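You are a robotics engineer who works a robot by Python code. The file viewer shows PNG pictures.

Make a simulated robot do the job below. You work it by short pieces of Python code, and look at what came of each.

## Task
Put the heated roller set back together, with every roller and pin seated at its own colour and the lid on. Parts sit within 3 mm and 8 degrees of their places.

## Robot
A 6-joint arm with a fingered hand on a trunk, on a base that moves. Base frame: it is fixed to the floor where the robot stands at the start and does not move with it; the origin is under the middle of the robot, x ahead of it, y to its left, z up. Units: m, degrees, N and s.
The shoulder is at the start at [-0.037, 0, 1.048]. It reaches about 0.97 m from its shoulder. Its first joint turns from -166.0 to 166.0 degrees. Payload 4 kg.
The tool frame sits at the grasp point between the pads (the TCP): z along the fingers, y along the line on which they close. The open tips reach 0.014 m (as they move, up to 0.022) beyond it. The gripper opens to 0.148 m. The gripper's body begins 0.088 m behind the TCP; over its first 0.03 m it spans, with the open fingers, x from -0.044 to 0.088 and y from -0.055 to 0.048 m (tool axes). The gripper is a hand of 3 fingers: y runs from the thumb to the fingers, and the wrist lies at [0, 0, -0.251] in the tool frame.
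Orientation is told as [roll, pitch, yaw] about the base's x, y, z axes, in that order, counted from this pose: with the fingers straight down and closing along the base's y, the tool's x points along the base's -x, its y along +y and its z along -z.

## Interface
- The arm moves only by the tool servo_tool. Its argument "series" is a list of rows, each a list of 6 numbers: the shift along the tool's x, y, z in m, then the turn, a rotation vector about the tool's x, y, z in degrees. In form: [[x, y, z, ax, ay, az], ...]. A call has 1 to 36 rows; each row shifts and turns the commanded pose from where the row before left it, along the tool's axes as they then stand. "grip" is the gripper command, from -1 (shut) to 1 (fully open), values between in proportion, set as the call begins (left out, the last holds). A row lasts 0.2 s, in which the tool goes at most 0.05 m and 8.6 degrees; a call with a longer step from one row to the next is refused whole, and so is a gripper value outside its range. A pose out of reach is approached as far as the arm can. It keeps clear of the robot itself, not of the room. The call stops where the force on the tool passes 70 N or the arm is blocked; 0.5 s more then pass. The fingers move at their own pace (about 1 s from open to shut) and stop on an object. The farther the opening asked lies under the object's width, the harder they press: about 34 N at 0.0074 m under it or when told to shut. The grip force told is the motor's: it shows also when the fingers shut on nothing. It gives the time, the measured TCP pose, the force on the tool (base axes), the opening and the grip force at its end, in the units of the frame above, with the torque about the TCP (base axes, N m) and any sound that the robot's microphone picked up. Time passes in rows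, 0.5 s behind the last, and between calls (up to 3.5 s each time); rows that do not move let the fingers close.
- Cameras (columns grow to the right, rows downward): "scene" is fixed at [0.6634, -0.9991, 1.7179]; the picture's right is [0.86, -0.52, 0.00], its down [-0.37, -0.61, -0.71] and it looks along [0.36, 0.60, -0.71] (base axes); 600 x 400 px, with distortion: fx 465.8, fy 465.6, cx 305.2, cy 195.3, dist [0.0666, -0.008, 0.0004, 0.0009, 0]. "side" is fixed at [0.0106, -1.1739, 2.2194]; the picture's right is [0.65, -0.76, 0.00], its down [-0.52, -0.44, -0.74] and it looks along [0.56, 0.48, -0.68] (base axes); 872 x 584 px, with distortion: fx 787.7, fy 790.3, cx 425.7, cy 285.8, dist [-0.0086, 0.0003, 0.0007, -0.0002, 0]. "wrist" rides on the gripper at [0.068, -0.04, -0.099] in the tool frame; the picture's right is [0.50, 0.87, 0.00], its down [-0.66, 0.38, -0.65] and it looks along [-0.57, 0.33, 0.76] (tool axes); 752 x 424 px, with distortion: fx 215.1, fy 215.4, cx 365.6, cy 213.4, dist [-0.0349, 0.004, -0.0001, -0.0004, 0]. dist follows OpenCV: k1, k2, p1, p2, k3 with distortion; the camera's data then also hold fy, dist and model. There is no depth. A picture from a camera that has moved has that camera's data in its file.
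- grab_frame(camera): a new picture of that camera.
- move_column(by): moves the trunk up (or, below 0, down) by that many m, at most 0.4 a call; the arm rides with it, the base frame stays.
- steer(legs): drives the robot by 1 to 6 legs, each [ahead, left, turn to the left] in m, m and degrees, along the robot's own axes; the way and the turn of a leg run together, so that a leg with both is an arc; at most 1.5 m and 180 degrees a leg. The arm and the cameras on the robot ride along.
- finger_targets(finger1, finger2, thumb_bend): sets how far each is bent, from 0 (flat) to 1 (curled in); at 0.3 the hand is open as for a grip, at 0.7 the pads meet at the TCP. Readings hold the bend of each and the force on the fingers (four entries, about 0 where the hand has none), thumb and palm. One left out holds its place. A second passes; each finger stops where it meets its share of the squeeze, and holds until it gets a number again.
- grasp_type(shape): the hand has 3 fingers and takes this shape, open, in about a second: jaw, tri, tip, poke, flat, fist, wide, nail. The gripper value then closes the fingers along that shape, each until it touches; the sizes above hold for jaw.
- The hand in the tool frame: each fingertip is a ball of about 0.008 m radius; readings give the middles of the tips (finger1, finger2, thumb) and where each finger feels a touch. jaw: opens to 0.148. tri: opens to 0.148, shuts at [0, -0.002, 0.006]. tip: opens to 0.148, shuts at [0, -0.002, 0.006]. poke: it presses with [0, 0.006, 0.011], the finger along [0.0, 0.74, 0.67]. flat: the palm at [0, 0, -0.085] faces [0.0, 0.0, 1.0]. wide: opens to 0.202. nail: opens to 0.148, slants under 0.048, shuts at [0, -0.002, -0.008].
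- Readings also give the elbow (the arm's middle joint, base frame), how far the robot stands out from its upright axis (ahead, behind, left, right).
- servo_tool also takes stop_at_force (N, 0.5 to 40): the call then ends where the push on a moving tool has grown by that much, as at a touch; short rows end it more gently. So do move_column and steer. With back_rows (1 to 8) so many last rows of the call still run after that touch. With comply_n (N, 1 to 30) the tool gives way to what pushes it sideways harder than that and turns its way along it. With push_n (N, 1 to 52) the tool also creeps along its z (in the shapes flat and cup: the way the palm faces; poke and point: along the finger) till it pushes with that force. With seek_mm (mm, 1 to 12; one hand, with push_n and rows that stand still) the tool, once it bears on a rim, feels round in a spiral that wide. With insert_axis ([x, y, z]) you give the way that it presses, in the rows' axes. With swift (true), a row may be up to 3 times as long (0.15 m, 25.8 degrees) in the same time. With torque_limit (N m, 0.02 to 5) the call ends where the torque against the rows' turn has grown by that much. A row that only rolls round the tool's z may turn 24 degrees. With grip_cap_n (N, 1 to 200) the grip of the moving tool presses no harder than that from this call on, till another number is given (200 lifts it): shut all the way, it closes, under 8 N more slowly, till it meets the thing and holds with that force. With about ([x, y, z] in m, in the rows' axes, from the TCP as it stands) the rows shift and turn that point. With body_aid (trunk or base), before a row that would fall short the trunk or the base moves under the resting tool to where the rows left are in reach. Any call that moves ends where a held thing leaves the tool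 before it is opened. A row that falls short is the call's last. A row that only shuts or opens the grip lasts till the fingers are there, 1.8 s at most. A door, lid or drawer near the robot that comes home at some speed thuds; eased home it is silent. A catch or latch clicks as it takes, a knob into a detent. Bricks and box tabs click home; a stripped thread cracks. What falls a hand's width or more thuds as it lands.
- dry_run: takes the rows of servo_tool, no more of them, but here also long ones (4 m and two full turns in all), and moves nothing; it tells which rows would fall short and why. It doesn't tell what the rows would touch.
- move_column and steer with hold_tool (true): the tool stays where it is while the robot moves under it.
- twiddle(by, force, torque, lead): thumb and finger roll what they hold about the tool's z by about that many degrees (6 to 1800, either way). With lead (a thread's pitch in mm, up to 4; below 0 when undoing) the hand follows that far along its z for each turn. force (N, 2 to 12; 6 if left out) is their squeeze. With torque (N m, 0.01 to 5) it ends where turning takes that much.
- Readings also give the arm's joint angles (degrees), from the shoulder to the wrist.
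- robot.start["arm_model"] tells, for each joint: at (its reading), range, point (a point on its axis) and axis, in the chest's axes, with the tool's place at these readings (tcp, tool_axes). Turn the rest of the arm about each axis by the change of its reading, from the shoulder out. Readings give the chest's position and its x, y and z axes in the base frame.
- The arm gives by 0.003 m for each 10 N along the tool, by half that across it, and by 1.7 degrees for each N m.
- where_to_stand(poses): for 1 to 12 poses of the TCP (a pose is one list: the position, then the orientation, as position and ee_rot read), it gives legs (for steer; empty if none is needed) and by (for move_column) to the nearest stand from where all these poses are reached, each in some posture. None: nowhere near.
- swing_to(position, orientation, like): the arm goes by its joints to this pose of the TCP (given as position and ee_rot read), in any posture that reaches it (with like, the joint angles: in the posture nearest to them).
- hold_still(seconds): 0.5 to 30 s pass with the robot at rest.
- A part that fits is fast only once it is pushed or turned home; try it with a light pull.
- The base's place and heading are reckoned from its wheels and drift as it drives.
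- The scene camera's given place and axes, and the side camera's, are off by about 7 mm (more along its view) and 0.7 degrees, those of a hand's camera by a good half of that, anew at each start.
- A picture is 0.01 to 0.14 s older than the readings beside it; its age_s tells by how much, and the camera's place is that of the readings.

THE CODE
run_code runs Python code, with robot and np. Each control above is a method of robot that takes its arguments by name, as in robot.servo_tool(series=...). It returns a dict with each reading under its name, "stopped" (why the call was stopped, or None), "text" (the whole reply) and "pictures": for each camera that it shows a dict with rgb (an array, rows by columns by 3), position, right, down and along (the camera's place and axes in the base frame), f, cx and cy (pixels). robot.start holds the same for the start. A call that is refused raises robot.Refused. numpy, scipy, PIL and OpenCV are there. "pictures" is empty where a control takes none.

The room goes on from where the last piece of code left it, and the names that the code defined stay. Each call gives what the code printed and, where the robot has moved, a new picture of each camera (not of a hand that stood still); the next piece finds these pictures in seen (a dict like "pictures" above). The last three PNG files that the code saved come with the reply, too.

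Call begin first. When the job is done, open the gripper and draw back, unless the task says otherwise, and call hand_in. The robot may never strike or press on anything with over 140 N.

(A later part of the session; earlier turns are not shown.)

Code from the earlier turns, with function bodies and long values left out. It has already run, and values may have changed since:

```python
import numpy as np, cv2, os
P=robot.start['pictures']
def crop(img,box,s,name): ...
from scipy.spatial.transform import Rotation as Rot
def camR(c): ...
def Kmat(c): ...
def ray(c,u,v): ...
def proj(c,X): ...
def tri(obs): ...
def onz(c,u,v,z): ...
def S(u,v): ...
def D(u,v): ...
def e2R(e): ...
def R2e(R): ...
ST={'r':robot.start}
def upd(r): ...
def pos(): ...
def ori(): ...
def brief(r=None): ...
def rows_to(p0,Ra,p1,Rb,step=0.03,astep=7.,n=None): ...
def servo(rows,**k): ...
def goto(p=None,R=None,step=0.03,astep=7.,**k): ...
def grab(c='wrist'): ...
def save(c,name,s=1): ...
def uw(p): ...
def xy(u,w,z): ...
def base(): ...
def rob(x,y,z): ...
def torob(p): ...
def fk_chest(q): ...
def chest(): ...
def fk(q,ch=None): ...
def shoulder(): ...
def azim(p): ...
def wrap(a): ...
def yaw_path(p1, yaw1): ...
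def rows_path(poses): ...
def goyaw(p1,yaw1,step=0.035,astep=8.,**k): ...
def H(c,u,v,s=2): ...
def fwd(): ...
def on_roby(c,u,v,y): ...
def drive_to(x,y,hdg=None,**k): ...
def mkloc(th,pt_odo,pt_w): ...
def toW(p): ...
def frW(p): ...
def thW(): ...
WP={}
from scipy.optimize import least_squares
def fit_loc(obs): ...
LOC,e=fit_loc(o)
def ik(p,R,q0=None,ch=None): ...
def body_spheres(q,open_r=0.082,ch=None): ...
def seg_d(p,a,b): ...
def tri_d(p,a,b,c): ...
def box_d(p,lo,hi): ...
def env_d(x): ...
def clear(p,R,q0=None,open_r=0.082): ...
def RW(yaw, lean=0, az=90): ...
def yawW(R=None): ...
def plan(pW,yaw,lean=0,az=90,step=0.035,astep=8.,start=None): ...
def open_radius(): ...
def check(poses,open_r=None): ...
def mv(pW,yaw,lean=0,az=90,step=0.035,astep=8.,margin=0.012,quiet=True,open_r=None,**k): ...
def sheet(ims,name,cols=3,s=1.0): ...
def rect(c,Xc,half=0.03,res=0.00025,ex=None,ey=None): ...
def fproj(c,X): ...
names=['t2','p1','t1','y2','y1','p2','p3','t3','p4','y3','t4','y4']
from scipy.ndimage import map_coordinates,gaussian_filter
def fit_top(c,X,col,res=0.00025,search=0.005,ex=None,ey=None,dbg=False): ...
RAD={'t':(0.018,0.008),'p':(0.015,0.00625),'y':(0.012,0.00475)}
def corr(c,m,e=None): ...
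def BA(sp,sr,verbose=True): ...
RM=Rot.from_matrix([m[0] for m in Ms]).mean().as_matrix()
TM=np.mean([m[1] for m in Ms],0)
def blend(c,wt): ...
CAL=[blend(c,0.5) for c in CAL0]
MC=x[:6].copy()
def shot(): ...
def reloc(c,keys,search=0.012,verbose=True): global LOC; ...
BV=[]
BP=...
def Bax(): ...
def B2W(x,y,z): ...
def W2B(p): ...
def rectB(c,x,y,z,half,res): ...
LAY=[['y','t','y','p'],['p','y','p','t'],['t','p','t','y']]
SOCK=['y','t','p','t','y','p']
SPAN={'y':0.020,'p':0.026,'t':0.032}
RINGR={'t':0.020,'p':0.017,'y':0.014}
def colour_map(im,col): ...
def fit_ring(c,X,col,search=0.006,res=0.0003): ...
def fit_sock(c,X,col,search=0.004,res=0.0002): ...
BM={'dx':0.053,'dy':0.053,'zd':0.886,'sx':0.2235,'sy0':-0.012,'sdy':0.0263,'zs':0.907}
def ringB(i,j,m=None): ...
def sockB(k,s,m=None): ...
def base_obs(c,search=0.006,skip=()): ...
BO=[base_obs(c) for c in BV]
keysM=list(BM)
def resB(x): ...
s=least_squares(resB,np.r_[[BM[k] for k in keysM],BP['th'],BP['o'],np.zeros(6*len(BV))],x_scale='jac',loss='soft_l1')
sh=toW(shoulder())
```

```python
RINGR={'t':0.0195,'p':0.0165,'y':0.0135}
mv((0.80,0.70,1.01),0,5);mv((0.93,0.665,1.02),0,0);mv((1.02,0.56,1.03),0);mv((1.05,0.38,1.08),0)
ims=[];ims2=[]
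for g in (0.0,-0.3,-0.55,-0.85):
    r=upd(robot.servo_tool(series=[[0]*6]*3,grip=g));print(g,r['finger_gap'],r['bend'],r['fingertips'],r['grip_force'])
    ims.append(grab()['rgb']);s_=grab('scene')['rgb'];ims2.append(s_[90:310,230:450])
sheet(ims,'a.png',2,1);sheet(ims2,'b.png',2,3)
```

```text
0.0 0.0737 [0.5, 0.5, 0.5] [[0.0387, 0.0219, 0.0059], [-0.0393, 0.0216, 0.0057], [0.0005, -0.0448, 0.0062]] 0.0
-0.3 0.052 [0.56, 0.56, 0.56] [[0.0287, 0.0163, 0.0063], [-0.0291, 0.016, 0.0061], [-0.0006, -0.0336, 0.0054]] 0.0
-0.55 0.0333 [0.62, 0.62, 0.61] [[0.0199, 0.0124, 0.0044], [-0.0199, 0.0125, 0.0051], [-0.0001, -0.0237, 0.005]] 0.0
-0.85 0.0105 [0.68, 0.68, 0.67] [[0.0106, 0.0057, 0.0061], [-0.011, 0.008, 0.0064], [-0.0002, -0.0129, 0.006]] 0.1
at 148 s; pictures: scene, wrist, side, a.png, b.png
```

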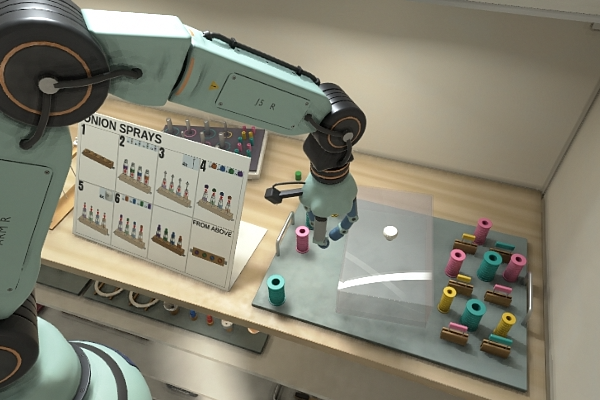

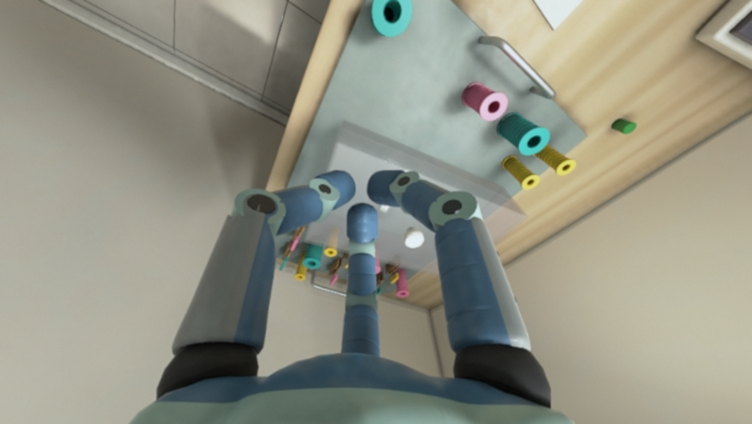

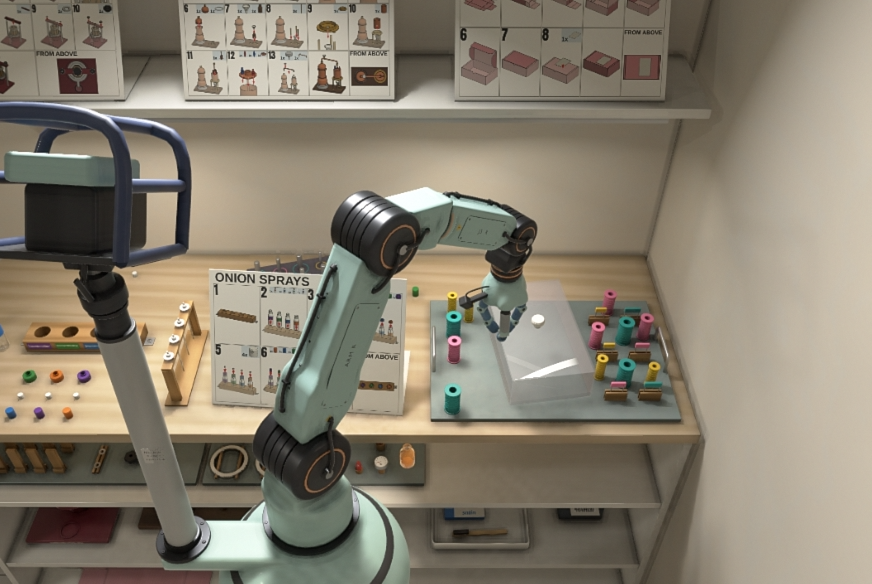

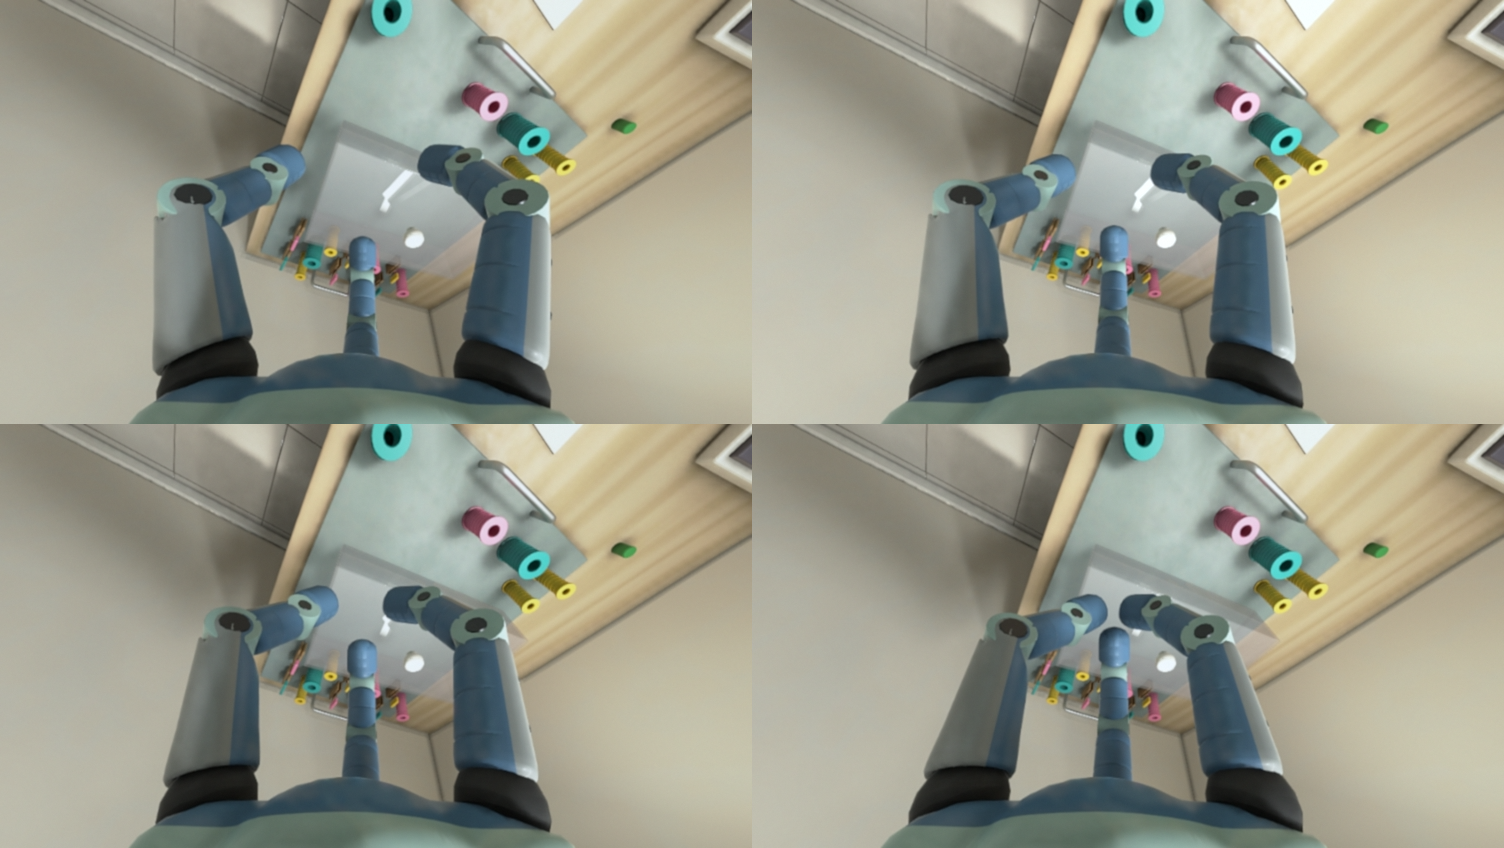

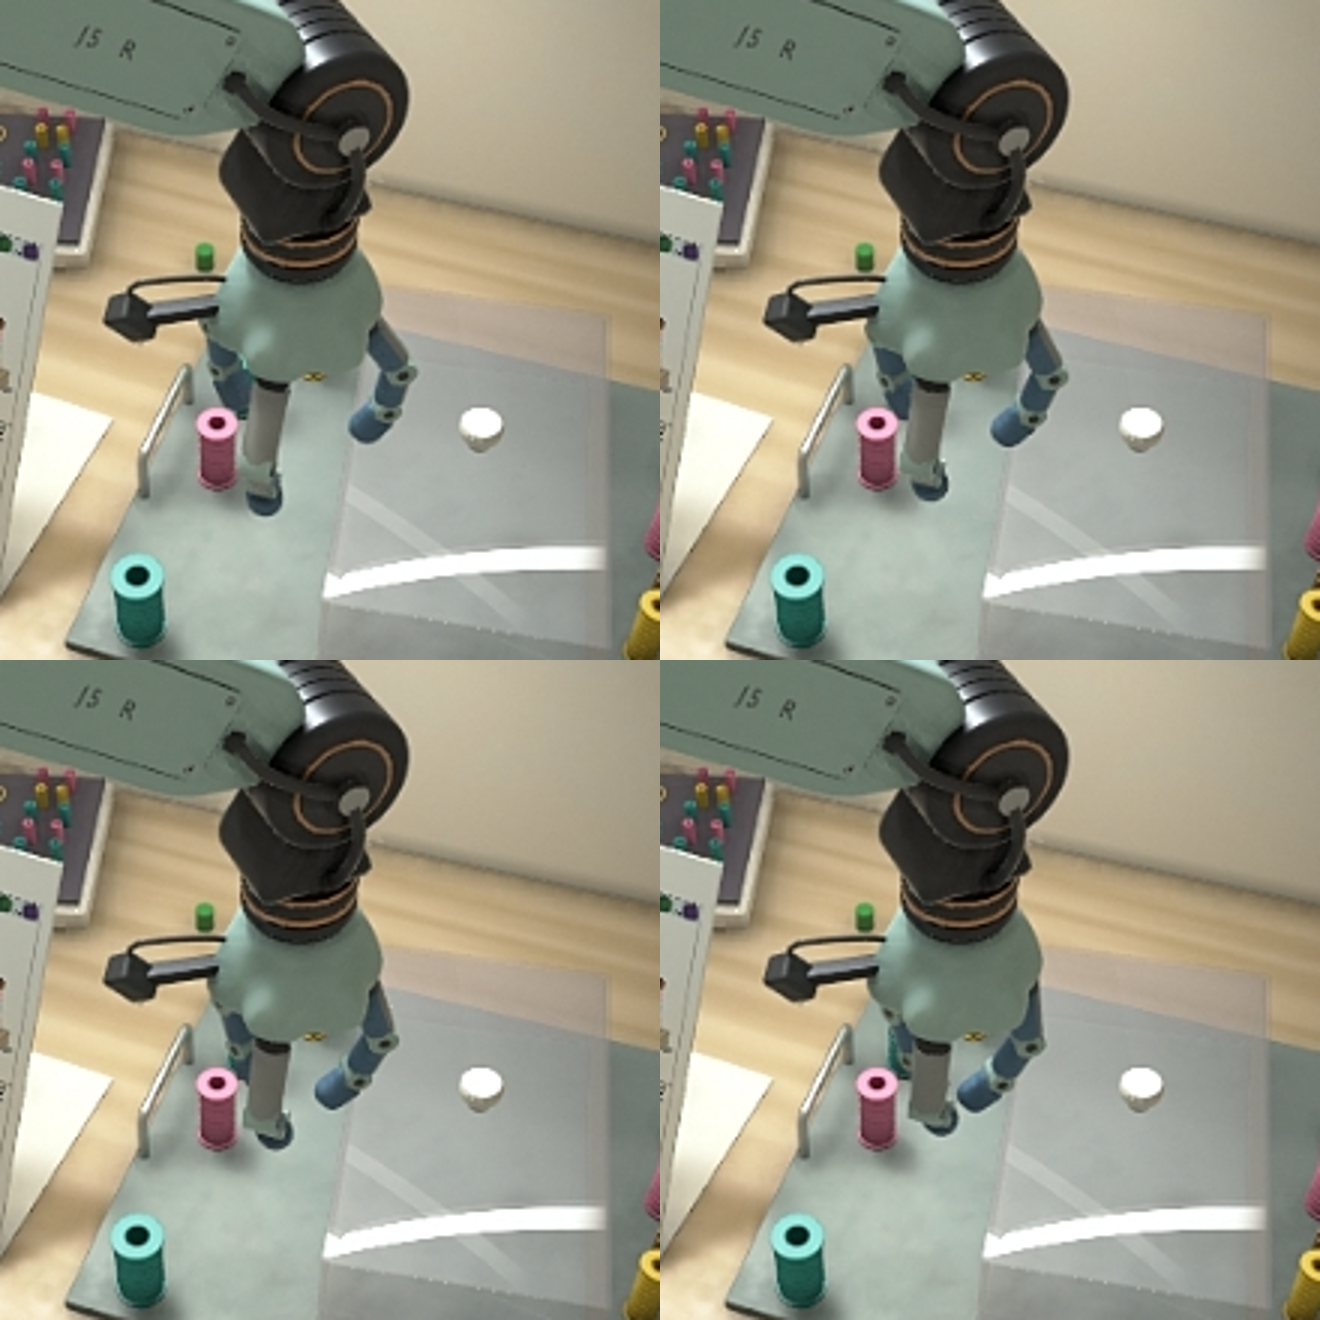

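```python
cT={'position':TM.copy(),'right':RM[:,0],'down':RM[:,1],'along':RM[:,2],**{k:CAL[0][k] for k in('f','fy','cx','cy','dist')}}
cT=corr(cT,MC);print('cam in tool',cT['position'])
def on_plane(c,u,v,n,d0):
    o,d=ray(c,u,v);return o+d*(d0-o@n)/(d@n)
n1=np.array([np.sin(np.radians(30)),-np.cos(np.radians(30)),0]);d1=np.array([np.cos(np.radians(30)),np.sin(np.radians(30)),0])
for nm,uvs in [('open',[(516,139),(531,196)]),('g0',[(462,158),(513,198)]),('g-.3',[(441,164),(495,198)]),('g-.55',[(423,172),(478,204)]),('g-.85',[(404,180),(452,207)])]:
    print(nm,[(round(float(on_plane(cT,*uv,n1,0.009)@d1),4),round(float(on_plane(cT,*uv,n1,0.009)[2]),4)) for uv in uvs])
print('tips proj',fproj(cT,np.array([[0.0112,0.0065,0.006],[-0.0112,0.0065,0.006],[0,-0.013,0.006]])))
for pW,yaw in [((1.05,0.36,1.0),20),((1.08,0.42,1.06),0),((1.05,0.36,1.0),20),((1.052,0.36,1.0),20)]:
    mv(pW,yaw);a=toW(pos());ea=yawW()
    upd(robot.hold_still(seconds=1.0));b=toW(pos());c=shot()
    print(pW,(a-pW)*1000,(b-pW)*1000,(toW(c['tp'])-pW)*1000,round(ea[0],2),np.degrees(ea[1]),round(yawW(c['tR'])[0],2),np.degrees(yawW(c['tR'])[1]))
```

```text
cam in tool [ 0.07   -0.0375 -0.1009]
open [(0.0782, -0.0171), (0.0671, -0.0483)]
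g0 [(0.0575, -0.0136), (0.0627, -0.0465)]
g-.3 [(0.0487, -0.011), (0.0584, -0.0436)]
g-.55 [(0.0399, -0.0108), (0.0529, -0.0434)]
g-.85 [(0.0302, -0.0102), (0.0448, -0.0402)]
tips proj [[379.5711 188.9756]
 [361.1156 213.4856]
 [341.9552 188.7454]]
(1.05, 0.36, 1.0) [ 0.5324 -4.0707 -1.7   ] [ 1.0936 -4.     -1.4   ] [ 1.5668 -4.5346 -1.4069] 20.08 [-0.1878 -0.0687  0.    ] 20.0 [-0.2362  0.0089  0.    ]
(1.08, 0.42, 1.06) [1.1196 1.4325 3.    ] [ 0.8142 -0.1027  2.3   ] [ 0.8356 -0.0823  2.9911] -0.02 [0.0001 0.2    0.    ] 0.0 [0.1333 0.141  0.    ]
(1.05, 0.36, 1.0) [-2.9905  1.8283 -3.    ] [-2.8066  2.0653 -2.9   ] [-2.4351  2.084  -2.9292] 19.88 [ 0.042  -0.4102  0.    ] 19.64 [-0.0546 -0.3247  0.    ]
(1.052, 0.36, 1.0) [0.2988 1.1408 2.4   ] [0.4568 1.0182 2.6   ] [0.4223 0.6946 2.3234] 20.18 [-0.1974  0.2471  0.    ] 20.15 [-0.2174  0.1427  0.    ]
at 156 s; pictures: scene, wrist, side
```

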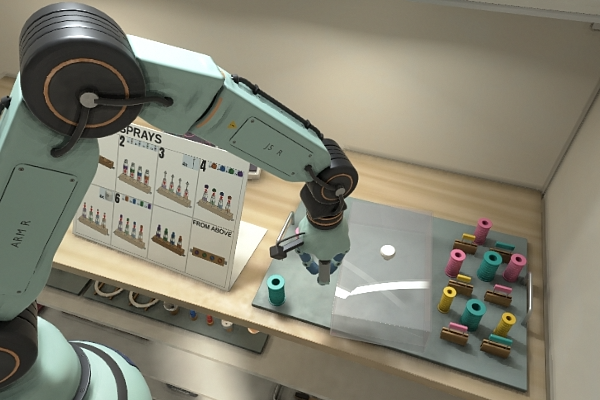

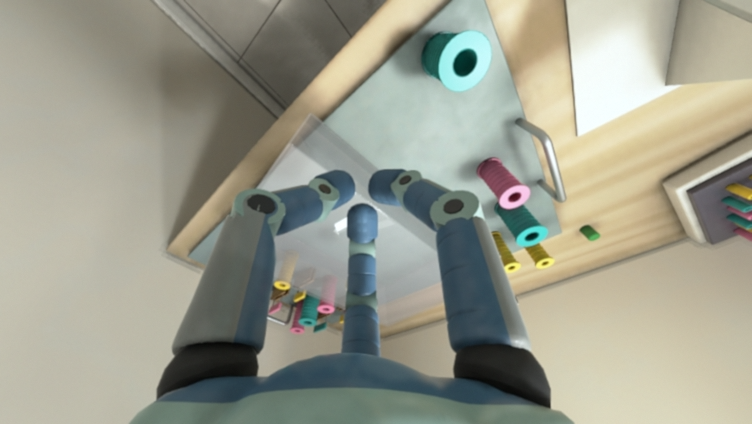

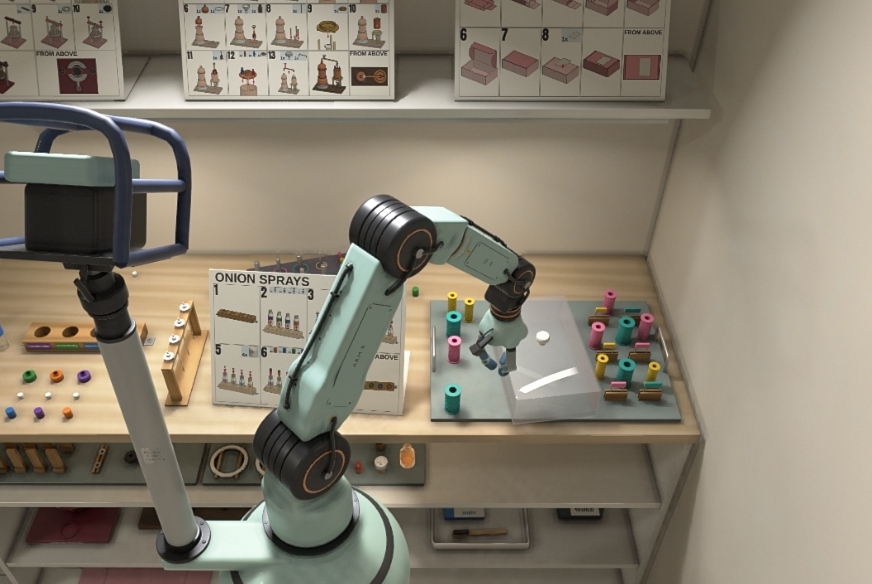

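```python
brief()
s1=grab('side');upd(robot.hold_still(seconds=3));s2=grab('side')
mv((1.06,0.36,1.12),60);r=upd(robot.servo_tool(series=[[0]*6]*2,grip=1.0))
c=shot();save(c,'a.png',2);reloc_before=dict(LOC);reloc(c,names);LOC=reloc_before
sheet([P['side']['rgb'][260:440,400:700],s1['rgb'][260:440,400:700],s2['rgb'][260:440,400:700],grab('side')['rgb'][260:440,400:700]],'b.png',2,2.5)
mv((1.12,0.33,1.10),60);c_2=shot();save(c_2,'c.png',2)
```

```text
t 156.0 p [0.945, -0.5909, 1.0026] e [-0.2, 0.3, -32.0] F [-0.1, 0.6, -0.3] T [0.02, 0.04, 0.01] gap 0.0108 gf 0.0 stop None 
   q [46.8, 27.0, 0.0, 106.5, 4.1, 44.1, -69.7] elb [0.6847, -0.5389, 1.4755] base [0.4723, -0.5164, 38.1] trunk [-0.317, 0.0]
reloc ['t2', 'p1', 'y2', 'p3', 'y4'] res px 0.15 robot [0.7042 0.0327] 90.31
at 163 s; pictures: scene, wrist, side, a.png, b.png, c.png
```

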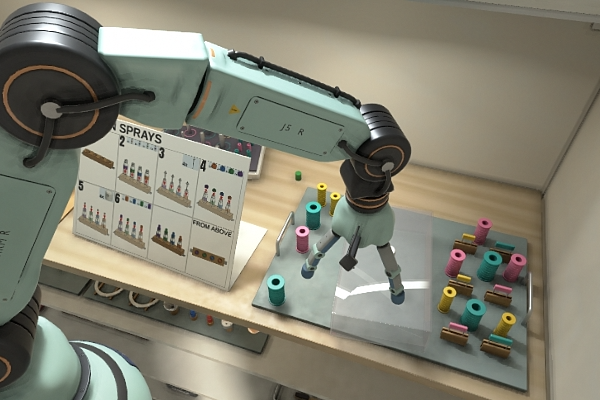

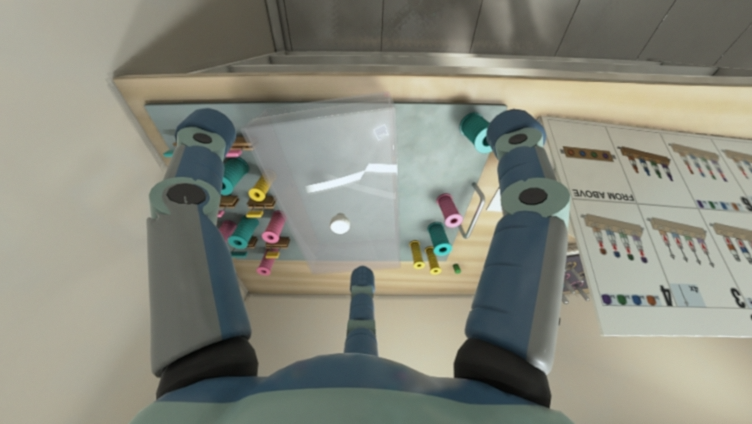

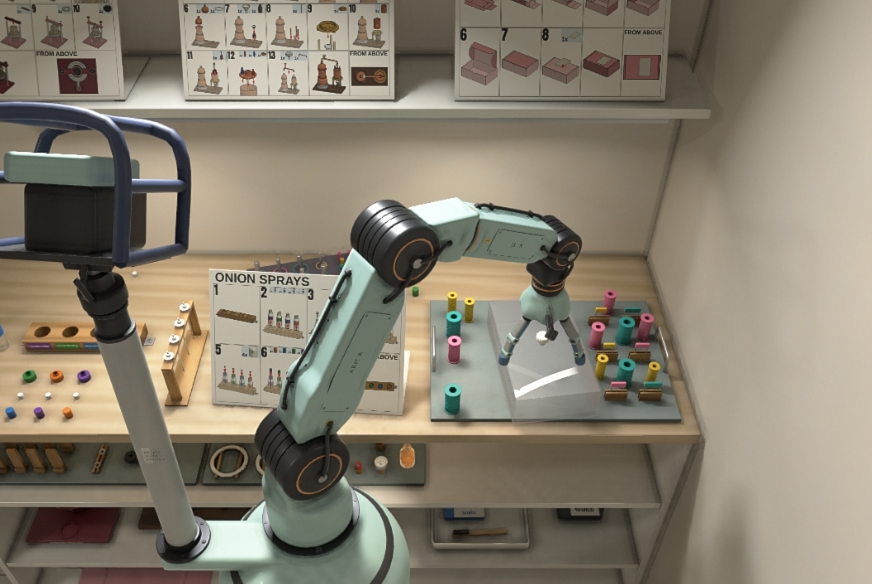

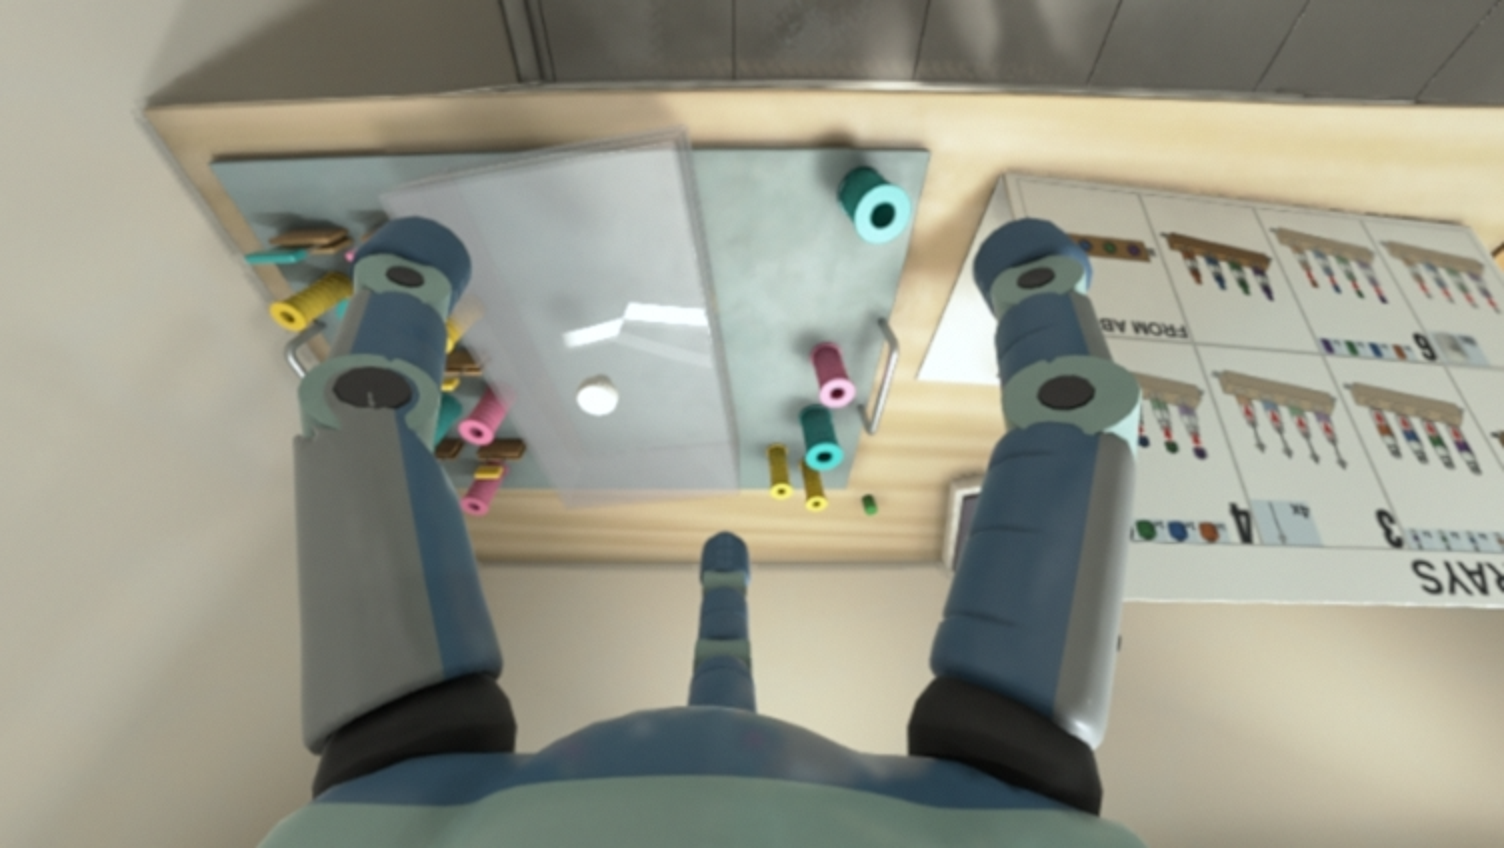

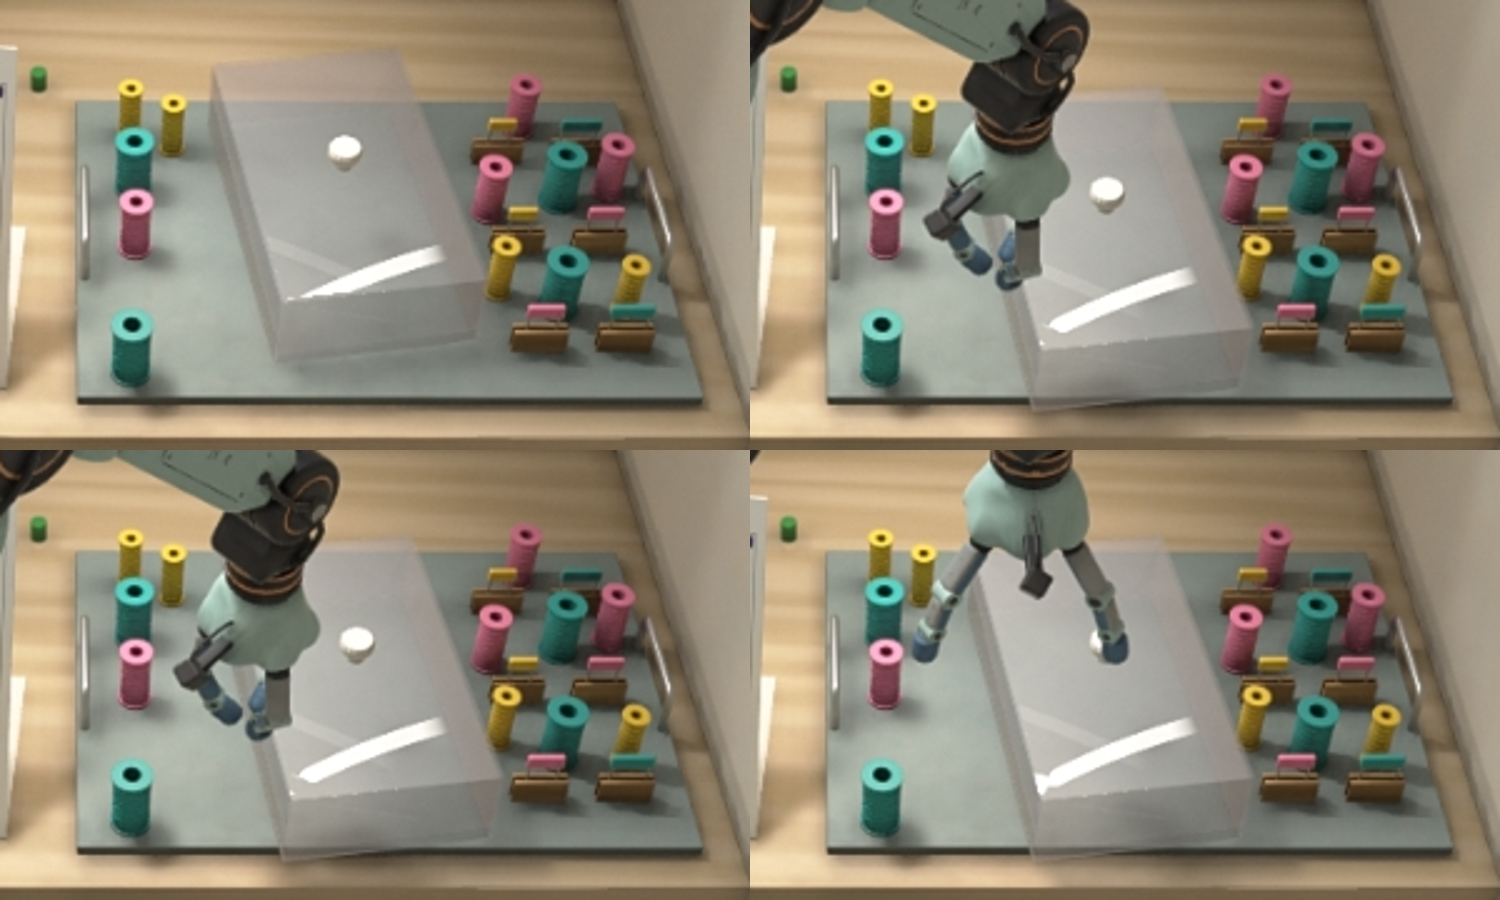

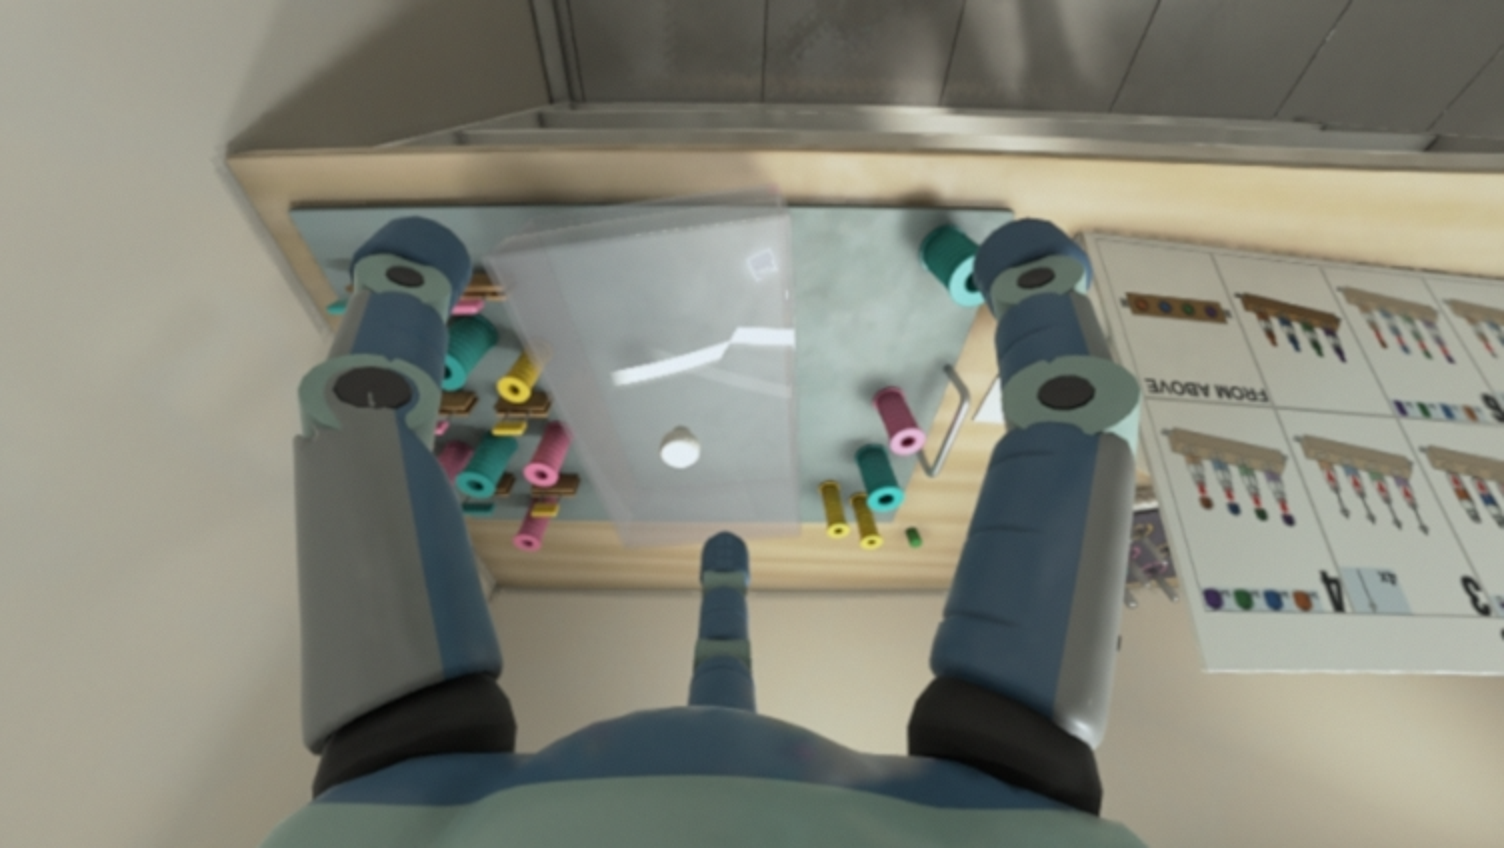

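```python
CMD={'p':pos(),'R':ori()}
def sync(): CMD['p']=pos();CMD['R']=ori()
LOG=[]
def servo(rows,gain=0.3,**k):
    r=None
    for i in range(0,len(rows),36):
        part=rows[i:i+36]
        r=upd(robot.servo_tool(series=part,**k))
        p,R=CMD['p'].copy(),CMD['R'].copy()
        for w in part: p=p+R@np.array(w[:3]);R=R@Rot.from_rotvec(w[3:],degrees=True).as_matrix()
        extra={a:b for a,b in r.items() if a not in KNOWN}
        if extra: print('  extra:',extra)
        LOG.append((r['time_s'],toW(pos()),r['wrist_force'],r['stopped']))
        if r['stopped'] or 'push_n' in k or 'comply_n' in k or np.linalg.norm(pos()-p)>0.008:
            if not r['stopped'] and not('push_n' in k or 'comply_n' in k): print('  off by',(pos()-p)*1000)
            sync()
            if r['stopped']: break
        else:
            CMD['p']=p+gain*(pos()-p);CMD['R']=Rot.from_rotvec(gain*Rot.from_matrix(ori()@R.T).as_rotvec()).as_matrix()@R
    return r
KNOWN=set(ST['r'].keys())|{"joints allow a turn about the tool's z of"}
def plan(pW,yaw,lean=0,az=90,step=0.035,astep=8.,start=None):
    p1=frW(pW);p0=CMD['p'];y0,l0=yawW(CMD['R'])
    a=np.radians(az);l1=np.array([np.sin(a),-np.cos(a),0])*np.radians(lean)
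    q6=ST['r']['joint angles'][6];daz=wrap(azim(p1)-azim(p0));dy=wrap(yaw-y0);q=q6-dy+daz
    if q>170: dy+=360
    elif q<-170: dy-=360
    n=int(max(1,np.ceil(np.linalg.norm(p1-p0)/step),np.ceil(np.hypot(dy,np.degrees(np.linalg.norm(l1-l0)))/astep)))
    ts=list(np.arange(n+1)/n)
    if n>1 and step>0.012: ts=[0,0.4/n]+ts[1:-1]+[1-0.45/n,1-0.12/n,1]
    return [(p0+(p1-p0)*t,LOC['R']@Rot.from_rotvec(l0+(l1-l0)*t).as_matrix()@e2R([0,0,y0+dy*t])) for t in ts]
def rel(dW,step=0.004,**k):
    d=LOC['R']@np.array(dW,float)
    return servo(rows_to(CMD['p'],CMD['R'],CMD['p']+d,CMD['R'],step=step),**k)
def gval(gap): return float(np.clip(gap/0.074-1,-1,1))
def grip(gap,n=1,**k): return servo([[0.]*6]*n,grip=gval(gap) if gap>0 else -1.0,gain=0,**k)
def grasp_pose(top,col,lean,az,depth=0.009):
    # TCP (W) so that the upper fingertips meet the roller depth below its top
    Rt=RAD[col][0]+0.008;t=np.radians(lean);d=np.array([np.cos(np.radians(az)),np.sin(np.radians(az)),0])
    r=3*np.cos(t)*Rt/(0.75+2.25*np.cos(t)**2);off=Rt-r*np.cos(t)
    C=np.array(top,float)-off*d-[0,0,depth+0.5*r*np.sin(t)]
    return C-0.006*(d*np.sin(t)-np.array([0,0,np.cos(t)]))
def see_roller(c,k,search=0.008):
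    f=fit_top(c,frW(WP[k]),k[0],search=search)
    if f is None or f['inl']<70: print('not found',k,f and f['inl']);return None
    return toW(f['X']),f
grip(0.056)
g=grasp_pose(WP['t2'],'t',18,120);print(g)
mv(g+[0,0,0.07],30,18,120,quiet=False);c=shot();print(see_roller(c,'t2'),WP['t2']);print(toW(c['tp'])-g)
mv(g+[0,0,0.04],30,18,120,quiet=False);c=shot();print(see_roller(c,'t2'));print(toW(c['tp'])-g);save(c,'a.png',2)
```

```text
extra: {'mean force': [0.12, 0.01, 0.01]}
[0.9586 0.3545 0.9172]
clear (0.078, 'tip', 'sign') W [0.9603 0.356  0.9874] stop None
(array([0.9577, 0.3562, 0.9246]), {'X': array([ 0.8831, -0.519 ,  0.9246]), 'uv': array([343.3117, 146.1571]), 'r': np.float64(0.00792217622823942), 'R': np.float64(0.017984559478817636), 'inl': 117, 'score': 456.49853515625}) [0.9573 0.3567 0.9246]
[0.0012 0.0008 0.0697]
clear (0.069, 'tip', 'sign') W [0.9604 0.3541 0.957 ] stop None
(array([0.9565, 0.3558, 0.9246]), {'X': array([ 0.8821, -0.5183,  0.9246]), 'uv': array([355.4467, 168.9536]), 'r': np.float64(0.00795654603672615), 'R': np.float64(0.017910252336014638), 'inl': 112, 'score': 437.6806945800781})
[ 0.002  -0.0012  0.0405]
at 169 s; pictures: scene, wrist, side, a.png
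```

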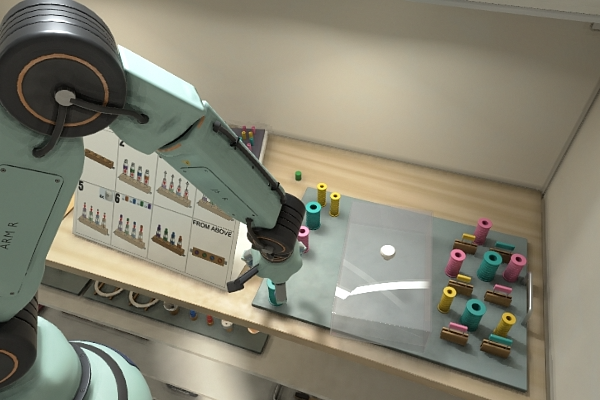

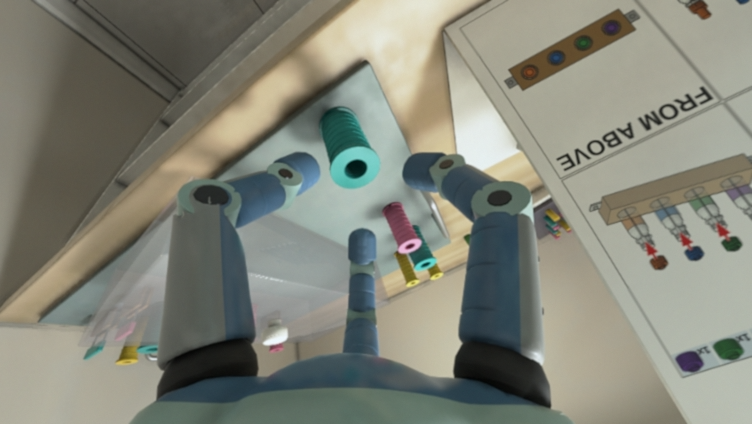

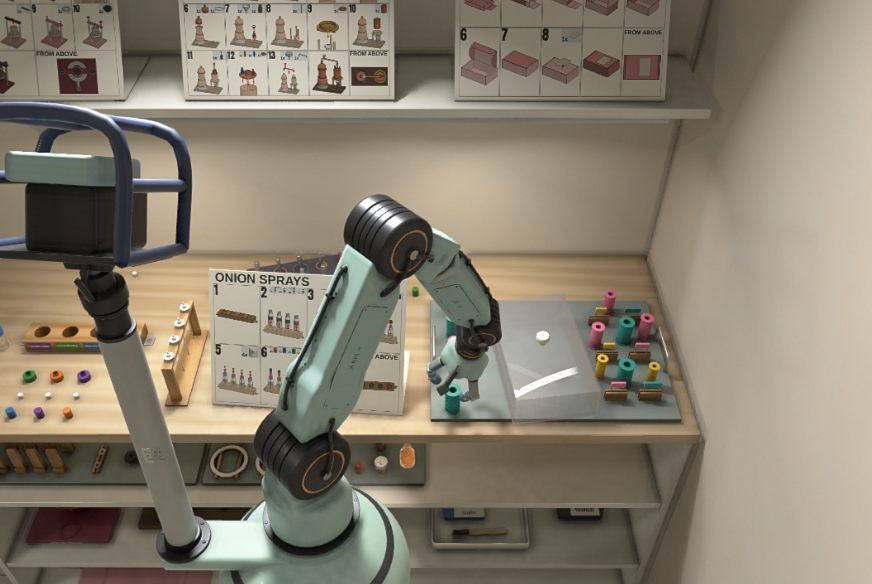

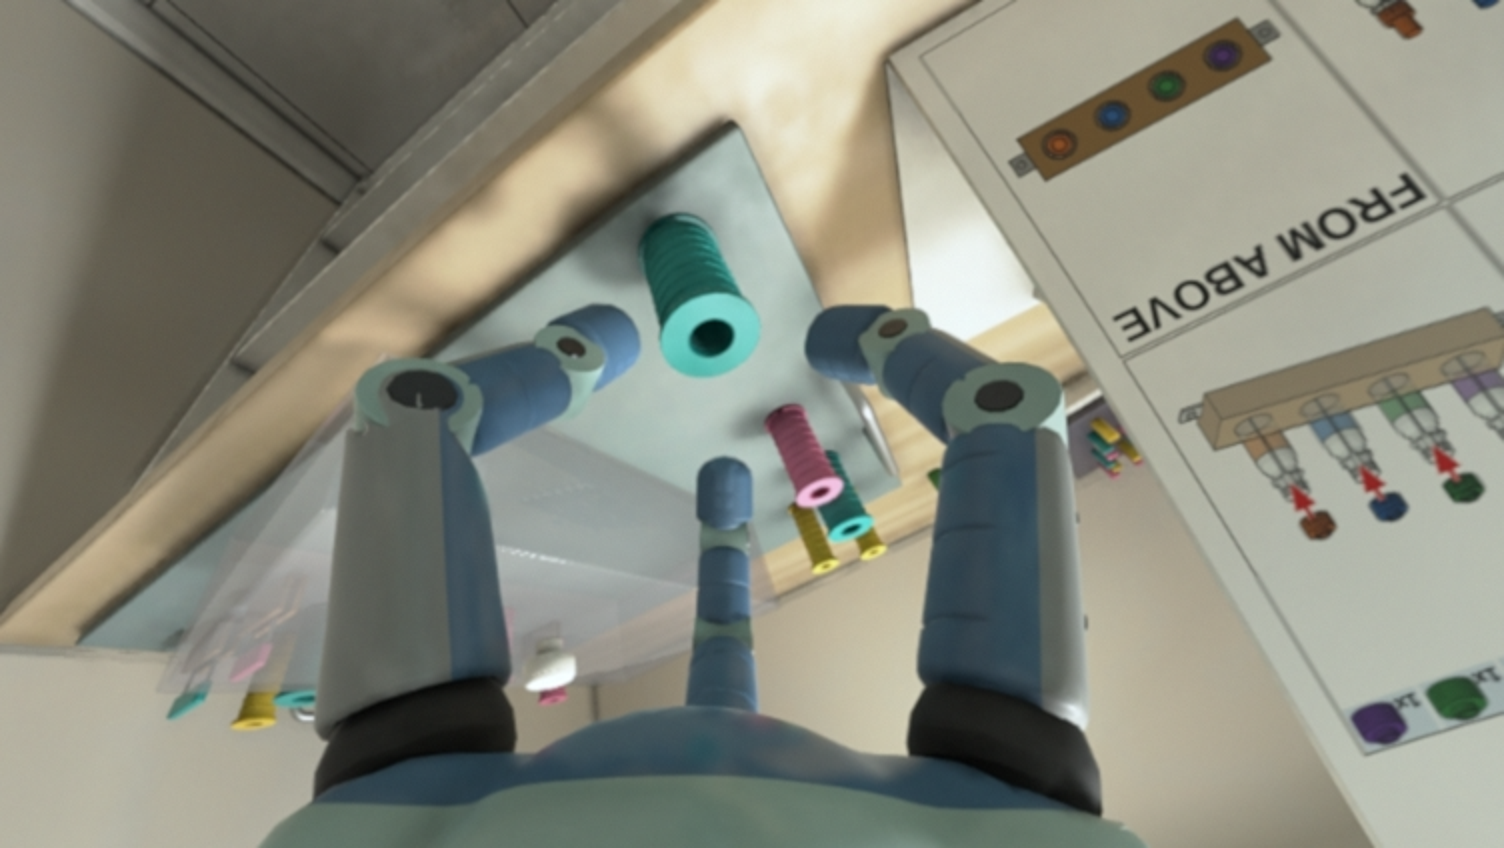

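```python
KNOWN|={'mean force'}
WP['t2'][:2]=[0.957,0.3562]
g=grasp_pose(WP['t2'],'t',18,120)
err=toW(c['tp'])-g;rel([-err[0]*0.8,-err[1]*0.8,-err[2]],step=0.008,stop_at_force=4);brief()
c=shot();X,f=see_roller(c,'t2');g2=grasp_pose(X,'t',18,120);e=toW(c['tp'])-g2;print('err',e*1000)
if np.linalg.norm(e[:2])>0.001:
    rel(-e*0.7,step=0.001);c=shot();X,f=see_roller(c,'t2');g2=grasp_pose(X,'t',18,120);e=toW(c['tp'])-g2;print('err',e*1000)
ca=c
r=grip(0,n=3,grip_cap_n=5);print(r['finger_gap'],r['grip_force'],r['finger forces'],r['fingertips'],r['wrist_force'])
r=grip(0,n=2,grip_cap_n=12);print(r['finger_gap'],r['grip_force'],r['finger forces'],r['fingertips'],r['wrist_force'])
cb=shot()
rel([0,0,0.02],step=0.005);brief();cc=shot()
sheet([x['rgb'][100:290,270:460] for x in (ca,cb,cc)],'a.png',3,3)
```

```text
t 170.7 p [0.8825, -0.5202, 0.9169] e [17.9, 0.0, -22.2] F [-0.5, -0.1, 0.4] T [0.02, 0.02, 0.0] gap 0.056 gf 0.0 stop None 
   q [48.1, 30.0, 0.0, 126.3, 51.4, 26.4, -125.4] elb [0.6963, -0.5475, 1.464] base [0.4723, -0.5164, 38.1] trunk [-0.317, 0.0]
err [-0.7159 -0.3864  0.2535]
  extra: {'touch': [[0.0136, 0.0089, 0.0049], [-0.0149, 0.01, 0.0048], [0.0002, -0.0137, 0.0071]]}
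0.027 4.7 [4.4, 4.3, 0.1, 0.1, 3.9, 0.0] [[0.019, 0.011, 0.0063], [-0.0202, 0.012, 0.006], [-0.0002, -0.0196, 0.0061]] [-0.1, 0.7, 0.6]
  extra: {'touch': [[0.0135, 0.0091, 0.0049], [-0.014, 0.0104, 0.005], [0.0003, -0.0147, 0.0068]]}
0.0275 12.2 [9.6, 9.7, 0.0, 0.1, 9.1, 0.0] [[0.0183, 0.0105, 0.0053], [-0.0197, 0.0103, 0.0053], [-0.0004, -0.0195, 0.0045]] [-0.1, 0.6, 0.4]
  extra: {'touch': [[0.0123, 0.0095, 0.0049], [-0.014, 0.0098, 0.0053], [0.0004, -0.0139, 0.0071]]}
t 174.6 p [0.8809, -0.5181, 0.9359] e [17.8, 0.0, -22.2] F [0.9, 0.0, -0.6] T [0.01, 0.04, 0.03] gap 0.0275 gf 12.4 stop None 
   q [48.1, 27.1, 0.0, 126.5, 47.4, 28.1, -120.8] elb [0.6831, -0.5452, 1.4769] base [0.4723, -0.5164, 38.1] trunk [-0.317, 0.0]
at 175 s; pictures: scene, wrist, side, a.png
```

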